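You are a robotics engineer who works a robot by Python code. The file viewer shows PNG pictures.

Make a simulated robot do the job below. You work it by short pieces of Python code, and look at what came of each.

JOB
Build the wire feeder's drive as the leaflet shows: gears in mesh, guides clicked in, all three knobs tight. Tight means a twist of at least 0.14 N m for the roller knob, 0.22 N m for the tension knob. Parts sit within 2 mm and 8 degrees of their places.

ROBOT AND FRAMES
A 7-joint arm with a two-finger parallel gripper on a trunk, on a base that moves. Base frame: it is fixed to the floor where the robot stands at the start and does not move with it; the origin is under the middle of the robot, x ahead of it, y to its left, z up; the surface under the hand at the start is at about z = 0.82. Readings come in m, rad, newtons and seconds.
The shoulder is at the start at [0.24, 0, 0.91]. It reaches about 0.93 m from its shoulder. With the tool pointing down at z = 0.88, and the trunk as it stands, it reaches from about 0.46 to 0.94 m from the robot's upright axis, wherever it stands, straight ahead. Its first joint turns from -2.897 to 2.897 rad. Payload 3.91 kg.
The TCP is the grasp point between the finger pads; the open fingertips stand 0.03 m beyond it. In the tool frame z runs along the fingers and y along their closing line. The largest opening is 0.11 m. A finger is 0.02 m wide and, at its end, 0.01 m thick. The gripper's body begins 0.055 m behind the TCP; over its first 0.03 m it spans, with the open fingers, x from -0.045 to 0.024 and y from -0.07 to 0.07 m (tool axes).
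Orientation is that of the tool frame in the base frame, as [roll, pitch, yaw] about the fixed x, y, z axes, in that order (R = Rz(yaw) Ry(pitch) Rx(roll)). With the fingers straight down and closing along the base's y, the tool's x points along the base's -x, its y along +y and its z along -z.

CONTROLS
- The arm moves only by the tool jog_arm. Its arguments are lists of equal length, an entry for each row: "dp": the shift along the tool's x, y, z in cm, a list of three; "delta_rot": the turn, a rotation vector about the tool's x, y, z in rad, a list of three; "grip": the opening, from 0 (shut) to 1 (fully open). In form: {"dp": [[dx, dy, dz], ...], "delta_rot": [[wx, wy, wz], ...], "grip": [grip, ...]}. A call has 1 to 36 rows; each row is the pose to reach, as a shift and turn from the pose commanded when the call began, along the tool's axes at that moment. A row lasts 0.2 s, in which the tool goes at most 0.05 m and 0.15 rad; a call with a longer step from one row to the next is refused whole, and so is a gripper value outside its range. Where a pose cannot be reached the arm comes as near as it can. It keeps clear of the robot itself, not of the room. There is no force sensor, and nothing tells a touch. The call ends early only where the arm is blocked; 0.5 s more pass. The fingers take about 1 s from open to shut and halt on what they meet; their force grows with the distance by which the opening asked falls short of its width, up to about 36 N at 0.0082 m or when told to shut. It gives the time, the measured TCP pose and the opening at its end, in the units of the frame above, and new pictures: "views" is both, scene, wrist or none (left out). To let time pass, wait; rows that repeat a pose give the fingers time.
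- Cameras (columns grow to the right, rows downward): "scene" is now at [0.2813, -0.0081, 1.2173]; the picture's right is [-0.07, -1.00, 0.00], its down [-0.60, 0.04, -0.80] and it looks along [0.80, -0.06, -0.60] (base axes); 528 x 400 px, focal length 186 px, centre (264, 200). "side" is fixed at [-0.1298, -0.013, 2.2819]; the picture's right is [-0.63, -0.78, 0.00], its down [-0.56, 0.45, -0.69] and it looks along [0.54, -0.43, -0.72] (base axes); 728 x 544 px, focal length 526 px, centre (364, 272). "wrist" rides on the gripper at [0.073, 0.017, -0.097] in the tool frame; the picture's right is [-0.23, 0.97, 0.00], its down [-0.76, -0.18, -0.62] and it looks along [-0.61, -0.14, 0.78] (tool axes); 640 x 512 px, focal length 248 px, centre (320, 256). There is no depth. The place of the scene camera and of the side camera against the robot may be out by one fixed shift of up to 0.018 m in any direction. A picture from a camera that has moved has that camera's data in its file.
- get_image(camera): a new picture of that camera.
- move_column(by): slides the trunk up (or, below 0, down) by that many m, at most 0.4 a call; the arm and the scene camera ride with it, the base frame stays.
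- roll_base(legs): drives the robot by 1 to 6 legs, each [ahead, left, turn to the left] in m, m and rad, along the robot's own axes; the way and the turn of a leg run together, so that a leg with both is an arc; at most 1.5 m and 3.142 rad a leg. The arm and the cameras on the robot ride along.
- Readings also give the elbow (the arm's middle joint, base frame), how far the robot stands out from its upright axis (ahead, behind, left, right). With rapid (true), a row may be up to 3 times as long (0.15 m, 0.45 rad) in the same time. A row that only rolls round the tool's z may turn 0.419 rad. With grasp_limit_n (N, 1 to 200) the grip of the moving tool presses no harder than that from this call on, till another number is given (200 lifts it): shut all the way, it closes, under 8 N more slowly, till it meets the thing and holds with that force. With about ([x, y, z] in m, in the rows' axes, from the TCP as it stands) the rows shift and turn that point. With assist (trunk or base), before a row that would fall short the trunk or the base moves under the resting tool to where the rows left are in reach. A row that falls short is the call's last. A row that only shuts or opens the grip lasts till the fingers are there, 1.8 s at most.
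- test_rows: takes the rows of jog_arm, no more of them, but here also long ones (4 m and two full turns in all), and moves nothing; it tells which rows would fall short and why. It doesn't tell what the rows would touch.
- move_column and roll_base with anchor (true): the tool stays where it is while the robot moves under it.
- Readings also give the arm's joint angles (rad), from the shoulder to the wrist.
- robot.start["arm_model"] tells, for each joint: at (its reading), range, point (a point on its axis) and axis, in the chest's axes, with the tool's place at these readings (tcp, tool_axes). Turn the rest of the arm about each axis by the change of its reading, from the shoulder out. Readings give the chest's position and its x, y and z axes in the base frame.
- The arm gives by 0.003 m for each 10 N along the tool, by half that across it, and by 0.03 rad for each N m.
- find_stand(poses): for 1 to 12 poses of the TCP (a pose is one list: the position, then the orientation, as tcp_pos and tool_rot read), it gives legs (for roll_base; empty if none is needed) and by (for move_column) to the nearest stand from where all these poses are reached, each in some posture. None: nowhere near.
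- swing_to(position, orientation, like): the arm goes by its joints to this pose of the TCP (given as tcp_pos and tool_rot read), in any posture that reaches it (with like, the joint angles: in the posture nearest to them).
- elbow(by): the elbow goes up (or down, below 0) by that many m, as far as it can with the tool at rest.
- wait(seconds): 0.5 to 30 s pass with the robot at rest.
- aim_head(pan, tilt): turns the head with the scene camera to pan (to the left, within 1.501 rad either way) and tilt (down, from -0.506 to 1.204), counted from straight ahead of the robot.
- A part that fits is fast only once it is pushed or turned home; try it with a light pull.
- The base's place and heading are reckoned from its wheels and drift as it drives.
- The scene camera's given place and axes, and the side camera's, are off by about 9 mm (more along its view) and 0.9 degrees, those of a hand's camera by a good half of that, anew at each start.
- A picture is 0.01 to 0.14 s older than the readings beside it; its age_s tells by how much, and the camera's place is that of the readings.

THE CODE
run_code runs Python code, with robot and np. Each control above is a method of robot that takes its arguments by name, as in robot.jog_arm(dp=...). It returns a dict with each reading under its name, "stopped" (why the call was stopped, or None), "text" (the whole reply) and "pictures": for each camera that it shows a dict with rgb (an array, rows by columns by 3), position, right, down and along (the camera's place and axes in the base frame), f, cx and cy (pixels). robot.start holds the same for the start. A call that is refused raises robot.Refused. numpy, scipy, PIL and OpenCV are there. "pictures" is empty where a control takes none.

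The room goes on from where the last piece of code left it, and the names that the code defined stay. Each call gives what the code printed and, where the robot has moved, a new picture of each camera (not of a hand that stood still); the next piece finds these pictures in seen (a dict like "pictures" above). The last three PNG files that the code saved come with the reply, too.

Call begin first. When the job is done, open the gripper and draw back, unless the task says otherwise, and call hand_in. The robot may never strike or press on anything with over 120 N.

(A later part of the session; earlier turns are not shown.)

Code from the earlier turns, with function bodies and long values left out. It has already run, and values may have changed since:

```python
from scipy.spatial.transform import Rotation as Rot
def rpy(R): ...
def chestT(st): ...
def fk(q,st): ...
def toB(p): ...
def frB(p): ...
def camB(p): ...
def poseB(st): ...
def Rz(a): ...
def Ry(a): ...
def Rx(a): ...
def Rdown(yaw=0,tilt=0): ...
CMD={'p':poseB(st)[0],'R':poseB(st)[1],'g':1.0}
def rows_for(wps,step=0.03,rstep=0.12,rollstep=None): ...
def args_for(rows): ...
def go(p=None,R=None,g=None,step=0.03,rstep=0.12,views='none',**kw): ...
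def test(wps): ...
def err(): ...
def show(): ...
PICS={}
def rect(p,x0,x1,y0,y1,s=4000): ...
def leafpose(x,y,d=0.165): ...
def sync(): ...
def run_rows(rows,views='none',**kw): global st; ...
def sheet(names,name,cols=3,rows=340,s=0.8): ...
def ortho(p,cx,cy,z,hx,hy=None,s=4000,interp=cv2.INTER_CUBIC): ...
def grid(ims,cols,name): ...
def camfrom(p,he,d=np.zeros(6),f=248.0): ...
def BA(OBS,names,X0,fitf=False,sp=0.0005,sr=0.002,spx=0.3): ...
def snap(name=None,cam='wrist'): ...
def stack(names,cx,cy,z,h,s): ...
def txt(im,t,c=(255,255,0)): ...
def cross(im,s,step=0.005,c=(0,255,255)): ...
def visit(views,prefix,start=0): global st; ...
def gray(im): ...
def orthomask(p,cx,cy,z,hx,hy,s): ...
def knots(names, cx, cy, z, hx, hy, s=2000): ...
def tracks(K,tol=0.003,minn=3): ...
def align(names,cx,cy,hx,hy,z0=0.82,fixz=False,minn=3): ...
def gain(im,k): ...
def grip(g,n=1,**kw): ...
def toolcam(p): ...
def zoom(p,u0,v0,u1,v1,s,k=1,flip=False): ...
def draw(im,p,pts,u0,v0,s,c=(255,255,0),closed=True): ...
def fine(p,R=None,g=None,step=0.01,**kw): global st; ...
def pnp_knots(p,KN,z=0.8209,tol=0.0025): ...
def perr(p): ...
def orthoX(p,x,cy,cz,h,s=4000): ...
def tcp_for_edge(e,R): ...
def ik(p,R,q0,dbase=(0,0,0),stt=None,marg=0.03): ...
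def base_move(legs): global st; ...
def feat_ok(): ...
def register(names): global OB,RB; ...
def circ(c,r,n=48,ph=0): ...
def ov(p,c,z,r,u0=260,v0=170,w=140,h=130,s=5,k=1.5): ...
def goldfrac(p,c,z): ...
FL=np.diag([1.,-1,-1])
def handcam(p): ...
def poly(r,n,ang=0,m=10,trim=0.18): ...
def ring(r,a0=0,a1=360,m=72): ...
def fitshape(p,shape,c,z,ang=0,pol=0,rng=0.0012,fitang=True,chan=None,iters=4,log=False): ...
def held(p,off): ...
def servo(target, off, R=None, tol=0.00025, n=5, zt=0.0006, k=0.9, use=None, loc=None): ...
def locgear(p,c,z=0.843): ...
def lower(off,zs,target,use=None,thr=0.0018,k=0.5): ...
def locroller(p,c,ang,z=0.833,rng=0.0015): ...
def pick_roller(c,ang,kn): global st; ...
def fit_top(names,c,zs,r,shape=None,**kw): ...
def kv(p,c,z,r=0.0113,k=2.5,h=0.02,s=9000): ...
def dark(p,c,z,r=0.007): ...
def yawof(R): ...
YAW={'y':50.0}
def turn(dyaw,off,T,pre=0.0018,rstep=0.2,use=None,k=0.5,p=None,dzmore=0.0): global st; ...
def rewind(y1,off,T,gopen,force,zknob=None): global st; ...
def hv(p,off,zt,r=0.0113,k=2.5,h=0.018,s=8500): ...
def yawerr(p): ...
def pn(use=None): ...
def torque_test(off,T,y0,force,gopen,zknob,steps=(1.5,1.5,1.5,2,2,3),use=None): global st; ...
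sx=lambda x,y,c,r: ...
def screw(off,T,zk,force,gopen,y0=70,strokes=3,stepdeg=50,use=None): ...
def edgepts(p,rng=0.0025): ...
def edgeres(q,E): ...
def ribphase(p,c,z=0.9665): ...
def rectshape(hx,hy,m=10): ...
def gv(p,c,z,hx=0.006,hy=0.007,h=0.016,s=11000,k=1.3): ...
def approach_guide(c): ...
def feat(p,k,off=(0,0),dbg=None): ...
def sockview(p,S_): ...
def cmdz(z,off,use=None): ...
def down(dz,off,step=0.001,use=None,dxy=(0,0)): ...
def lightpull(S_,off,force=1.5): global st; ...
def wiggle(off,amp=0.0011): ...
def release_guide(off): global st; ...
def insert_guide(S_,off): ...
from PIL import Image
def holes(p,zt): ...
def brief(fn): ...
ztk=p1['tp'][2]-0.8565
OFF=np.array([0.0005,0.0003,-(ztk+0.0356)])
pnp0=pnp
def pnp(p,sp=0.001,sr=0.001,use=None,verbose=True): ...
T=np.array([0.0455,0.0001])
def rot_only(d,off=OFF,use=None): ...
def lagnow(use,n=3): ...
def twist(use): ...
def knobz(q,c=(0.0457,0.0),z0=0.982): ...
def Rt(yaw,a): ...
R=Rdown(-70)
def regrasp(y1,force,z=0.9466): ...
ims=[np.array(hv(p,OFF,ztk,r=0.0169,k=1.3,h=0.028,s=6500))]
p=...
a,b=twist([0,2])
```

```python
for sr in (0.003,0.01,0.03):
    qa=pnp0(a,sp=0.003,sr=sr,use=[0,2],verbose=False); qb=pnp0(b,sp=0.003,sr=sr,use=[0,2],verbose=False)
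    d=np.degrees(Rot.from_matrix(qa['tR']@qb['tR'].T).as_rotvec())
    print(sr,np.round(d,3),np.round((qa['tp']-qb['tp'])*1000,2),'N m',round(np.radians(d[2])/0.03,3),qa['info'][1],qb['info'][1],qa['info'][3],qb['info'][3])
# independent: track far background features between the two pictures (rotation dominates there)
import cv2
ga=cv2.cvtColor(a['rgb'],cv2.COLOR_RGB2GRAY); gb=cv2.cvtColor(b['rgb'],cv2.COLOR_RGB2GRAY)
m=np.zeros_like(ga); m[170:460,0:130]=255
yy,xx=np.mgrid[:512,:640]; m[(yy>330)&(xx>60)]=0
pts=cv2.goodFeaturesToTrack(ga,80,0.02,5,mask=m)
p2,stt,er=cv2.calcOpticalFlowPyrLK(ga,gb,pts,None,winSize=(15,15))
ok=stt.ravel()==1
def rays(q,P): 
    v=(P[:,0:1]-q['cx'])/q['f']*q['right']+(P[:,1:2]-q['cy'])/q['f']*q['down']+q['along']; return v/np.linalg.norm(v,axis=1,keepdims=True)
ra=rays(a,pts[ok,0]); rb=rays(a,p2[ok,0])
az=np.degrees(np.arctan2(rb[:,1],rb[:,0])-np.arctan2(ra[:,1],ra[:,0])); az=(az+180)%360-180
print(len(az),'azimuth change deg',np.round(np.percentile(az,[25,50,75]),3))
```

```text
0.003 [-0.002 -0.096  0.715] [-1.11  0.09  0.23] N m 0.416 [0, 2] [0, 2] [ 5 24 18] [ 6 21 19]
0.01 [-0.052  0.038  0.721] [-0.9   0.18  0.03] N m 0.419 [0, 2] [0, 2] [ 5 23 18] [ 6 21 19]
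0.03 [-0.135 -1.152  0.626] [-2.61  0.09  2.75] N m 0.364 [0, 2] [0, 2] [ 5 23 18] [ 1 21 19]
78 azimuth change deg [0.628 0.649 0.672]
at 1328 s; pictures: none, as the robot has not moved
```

```python
fine(CMD['p']+np.array([-0.001,0,0.03]),step=0.006)
go(CMD['p']+np.array([0,0,0.035]),step=0.012)
grip(1.0,n=2,grasp_limit_n=200)
USE=[0,1,2,3]
ps=visit([(-90,0,[0.0,-0.03,1.06]),(-180,0,[-0.03,0.0,1.06]),(0,0,[0.0,0.0,1.06])],'fin')
QF={n:pnp(PICS[n]) for n in ['fin0','fin1','fin2']}
Image.fromarray(np.array(ortho(QF['fin1'],0.0,0,0.94,0.085,0.12,s=4500)).astype(np.uint8)).save('o0.png')
Image.fromarray(np.array(ortho(QF['fin2'],0.0,0,0.93,0.085,0.12,s=4500)).astype(np.uint8)).save('o1.png')
rows_=[]
for n in QF:
    rows_.append(np.hstack([np.array(gv(QF[n],[0,y],0.9526,0.006,0.007,h=0.014,s=9000)) for y in (0.077,0,-0.077)]+[np.array(kv(QF[n],(-0.0197,y),0.970,r=0.0113,k=2.0,h=0.014,s=9000)) for y in (0.0297,-0.0297)]))
Image.fromarray(np.vstack(rows_).astype(np.uint8)).save('o2.png')
```

```text
t 1334.1 p [-0.0011 -0.0284  1.0602] err mm [-1.1  1.6  0.2] deg [ 0.06 -0.03 -0.19] gap 0.1098 q [0.4, 1.881, -1.395, 2.105, -1.215, 1.56, 0.141]
t 1337.8 p [-0.0307  0.      1.0589] err mm [-0.7  0.  -1.1] deg [-0.09 -0.06  0.09] gap 0.1098 q [0.305, 1.92, -1.417, 2.117, -1.194, 1.517, 1.803]
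t 1344.4 p [-0.0002  0.0021  1.0575] err mm [-0.2  2.1 -2.5] deg [-0.03  0.06  0.24] gap 0.1098 q [0.281, 1.749, -1.347, 2.046, -1.307, 1.684, -1.37]
feat [3] edge [22 39  0] rms 0.1 d [1.9  2.15 0.41]
feat [2, 3] edge [22 39 22] rms 0.05 d [ 0.82 -0.11  0.37]
feat [1, 2, 3] edge [21  0 21] rms 0.07 d [0.97 1.6  0.79]
at 1344 s; pictures: scene, wrist, side, o0.png, o1.png, o2.png
```

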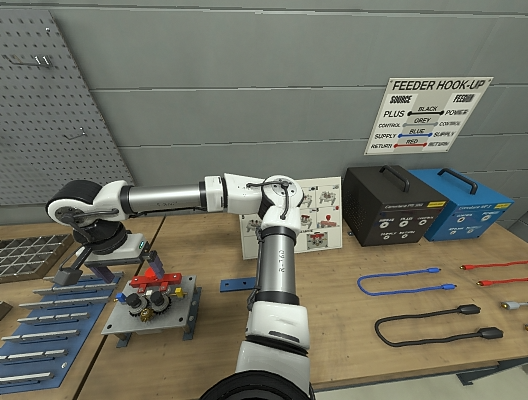

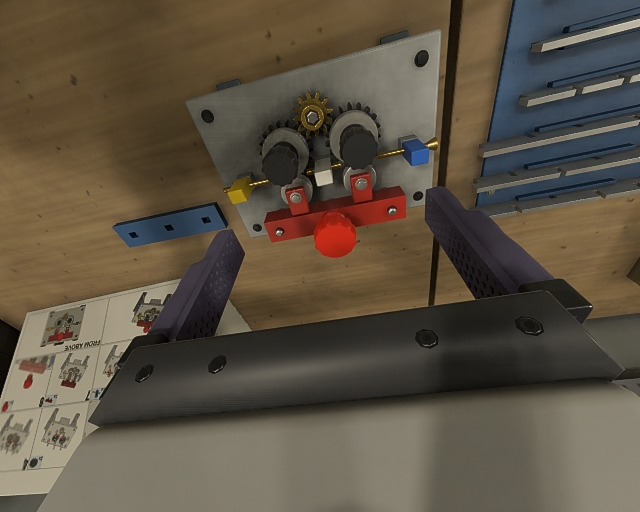

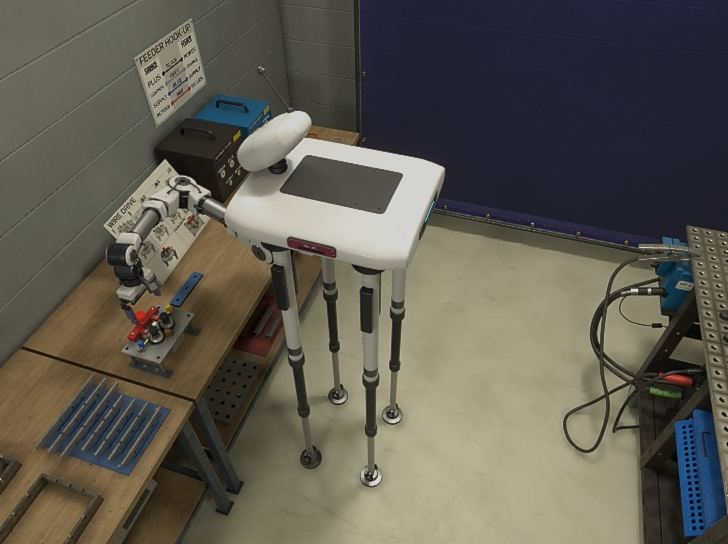

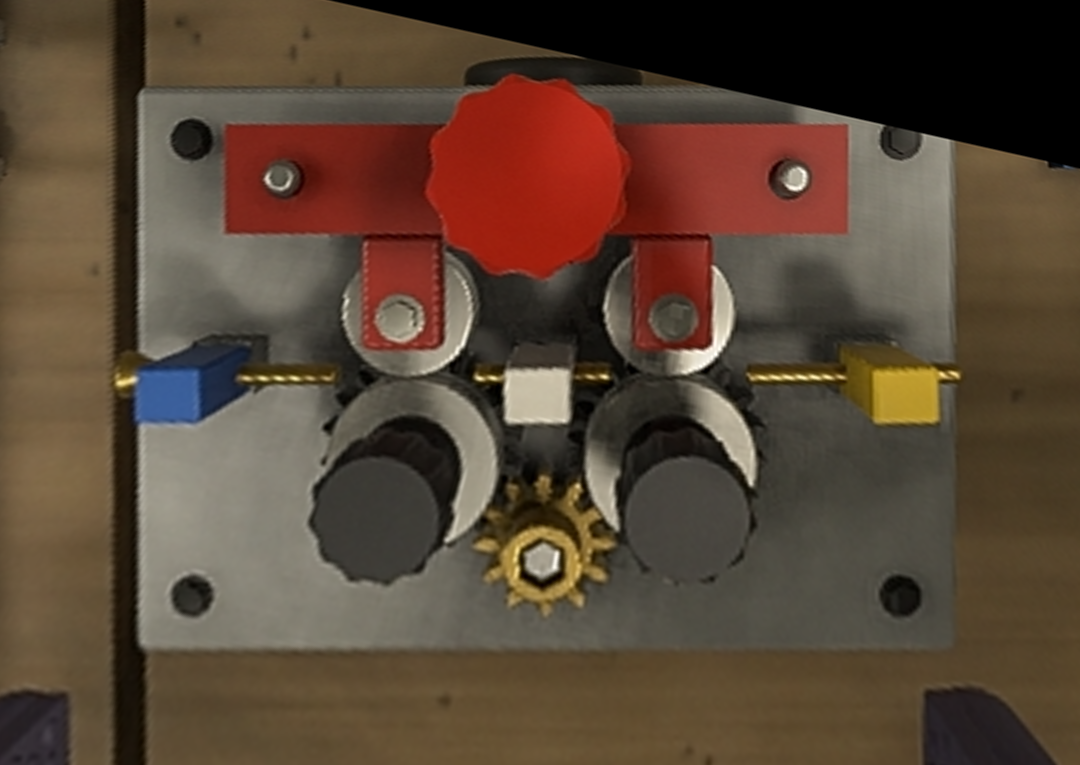

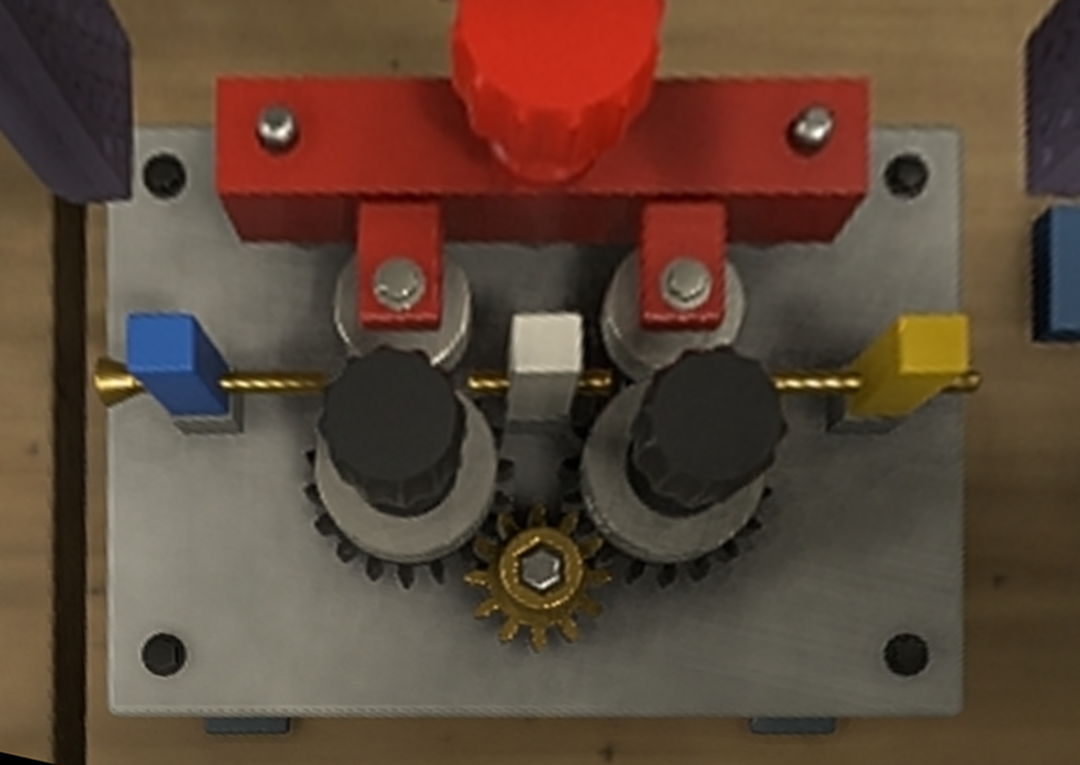

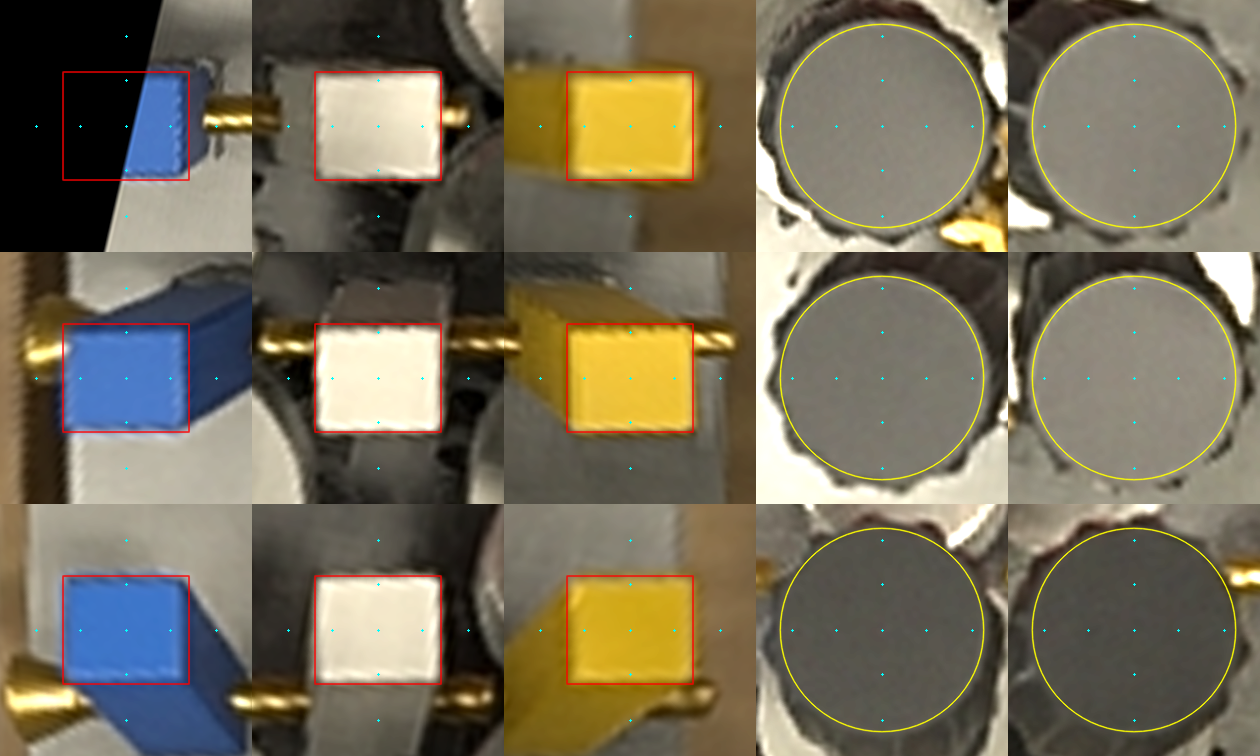

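```python
go([0.0,0.0,1.12],step=0.02)
go([0.0,-0.25,1.13],Rdown(-20),1.0,step=0.03)
fine([0.04,-0.45,1.10],Rdown(-20),step=0.03)
lf=snap('lf_last'); show()
Image.fromarray(lf['rgb'][200:400,60:480][::-1,::-1]).resize((1470,700),Image.BICUBIC).save('o0.png')
print([k for k in PICS][:40])
```

```text
t 1350.0 p [ 0.0411 -0.4485  1.0989] err mm [ 1.1  1.5 -1.1] deg [0.05 0.04 0.18] gap 0.1098 q [1.525, 1.799, -1.243, 2.103, -1.204, 1.726, -2.175]
['leaf0', 'L0', 'L1', 'L2', 'L3', 'L4', 'L5', 'L6', 'L7', 'L8', 'L9', 'P0', 'C0', 'C1', 'C2', 'C3', 'C4', 'C5', 'C6', 'C7', 'C8', 'C9', 'C10', 'C11', 'C12', 'D0', 'D1', 'D2', 'D3', 'D4', 'D5', 'D6', 'D7', 'D8', 'D9', 'F60', 'F30', 'F16', 'F0', 'a']
at 1350 s; pictures: scene, wrist, side, o0.png
```

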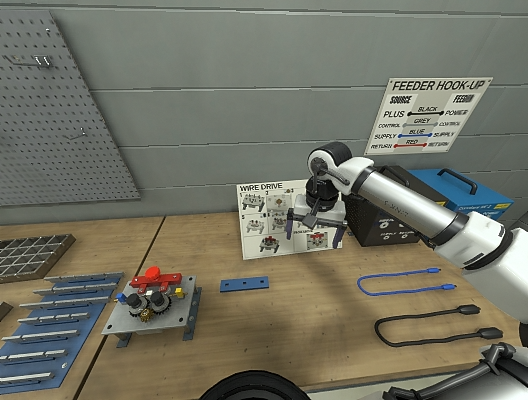

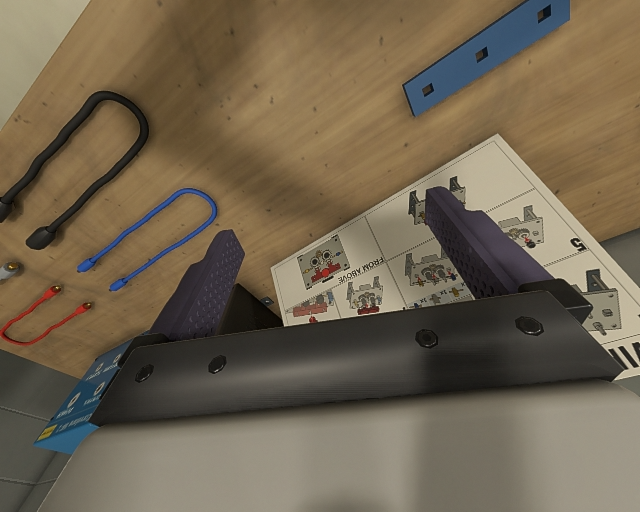

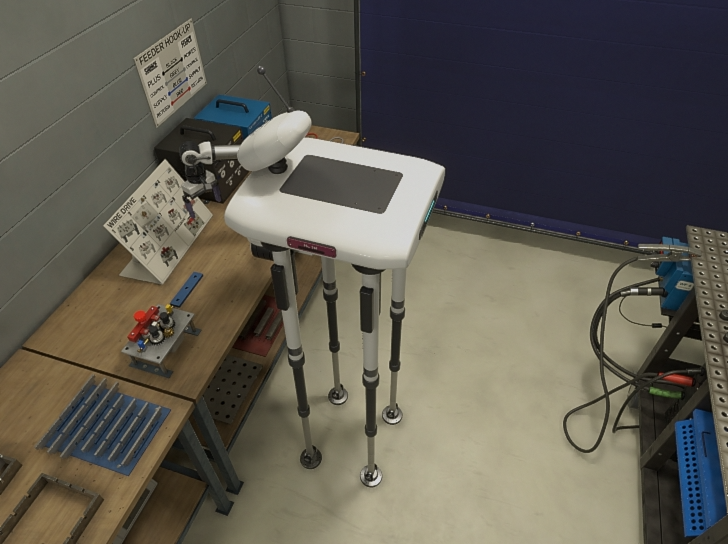

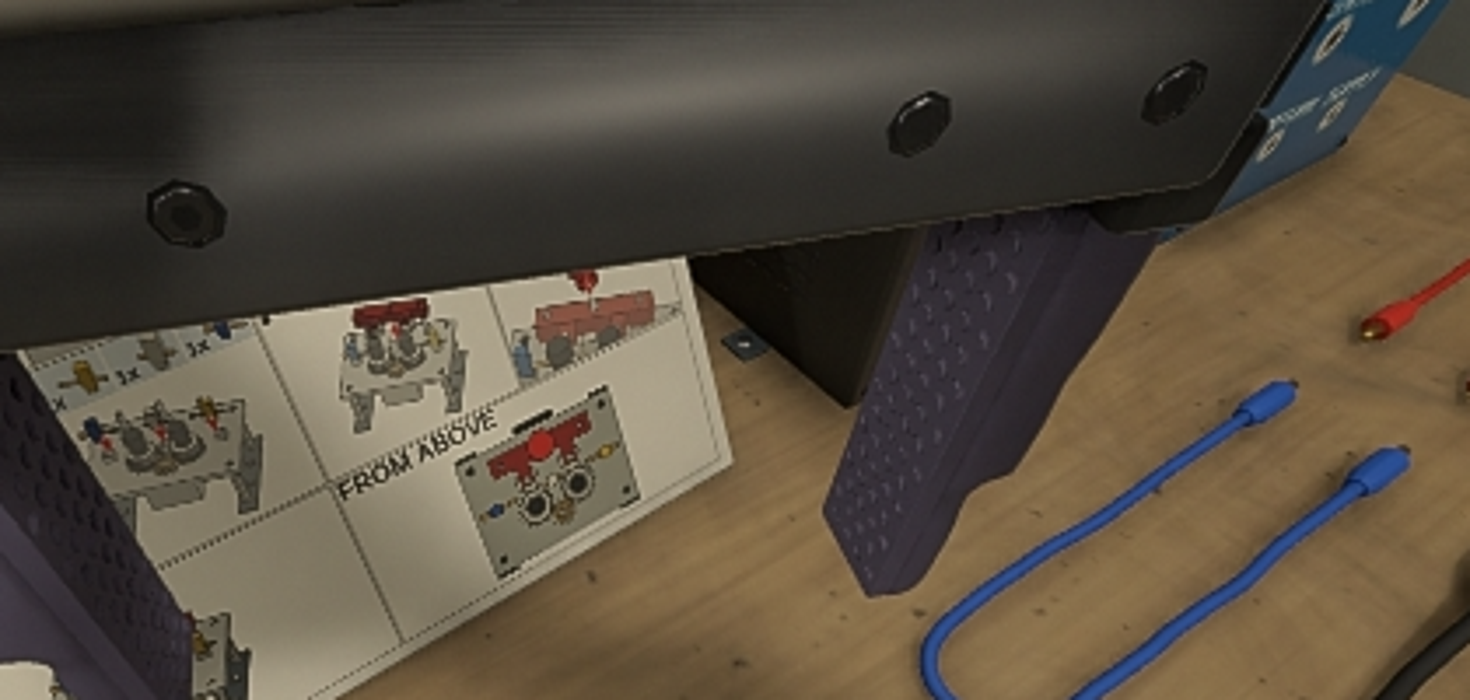

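Request:
hand_in()

```text
Handed in.
```

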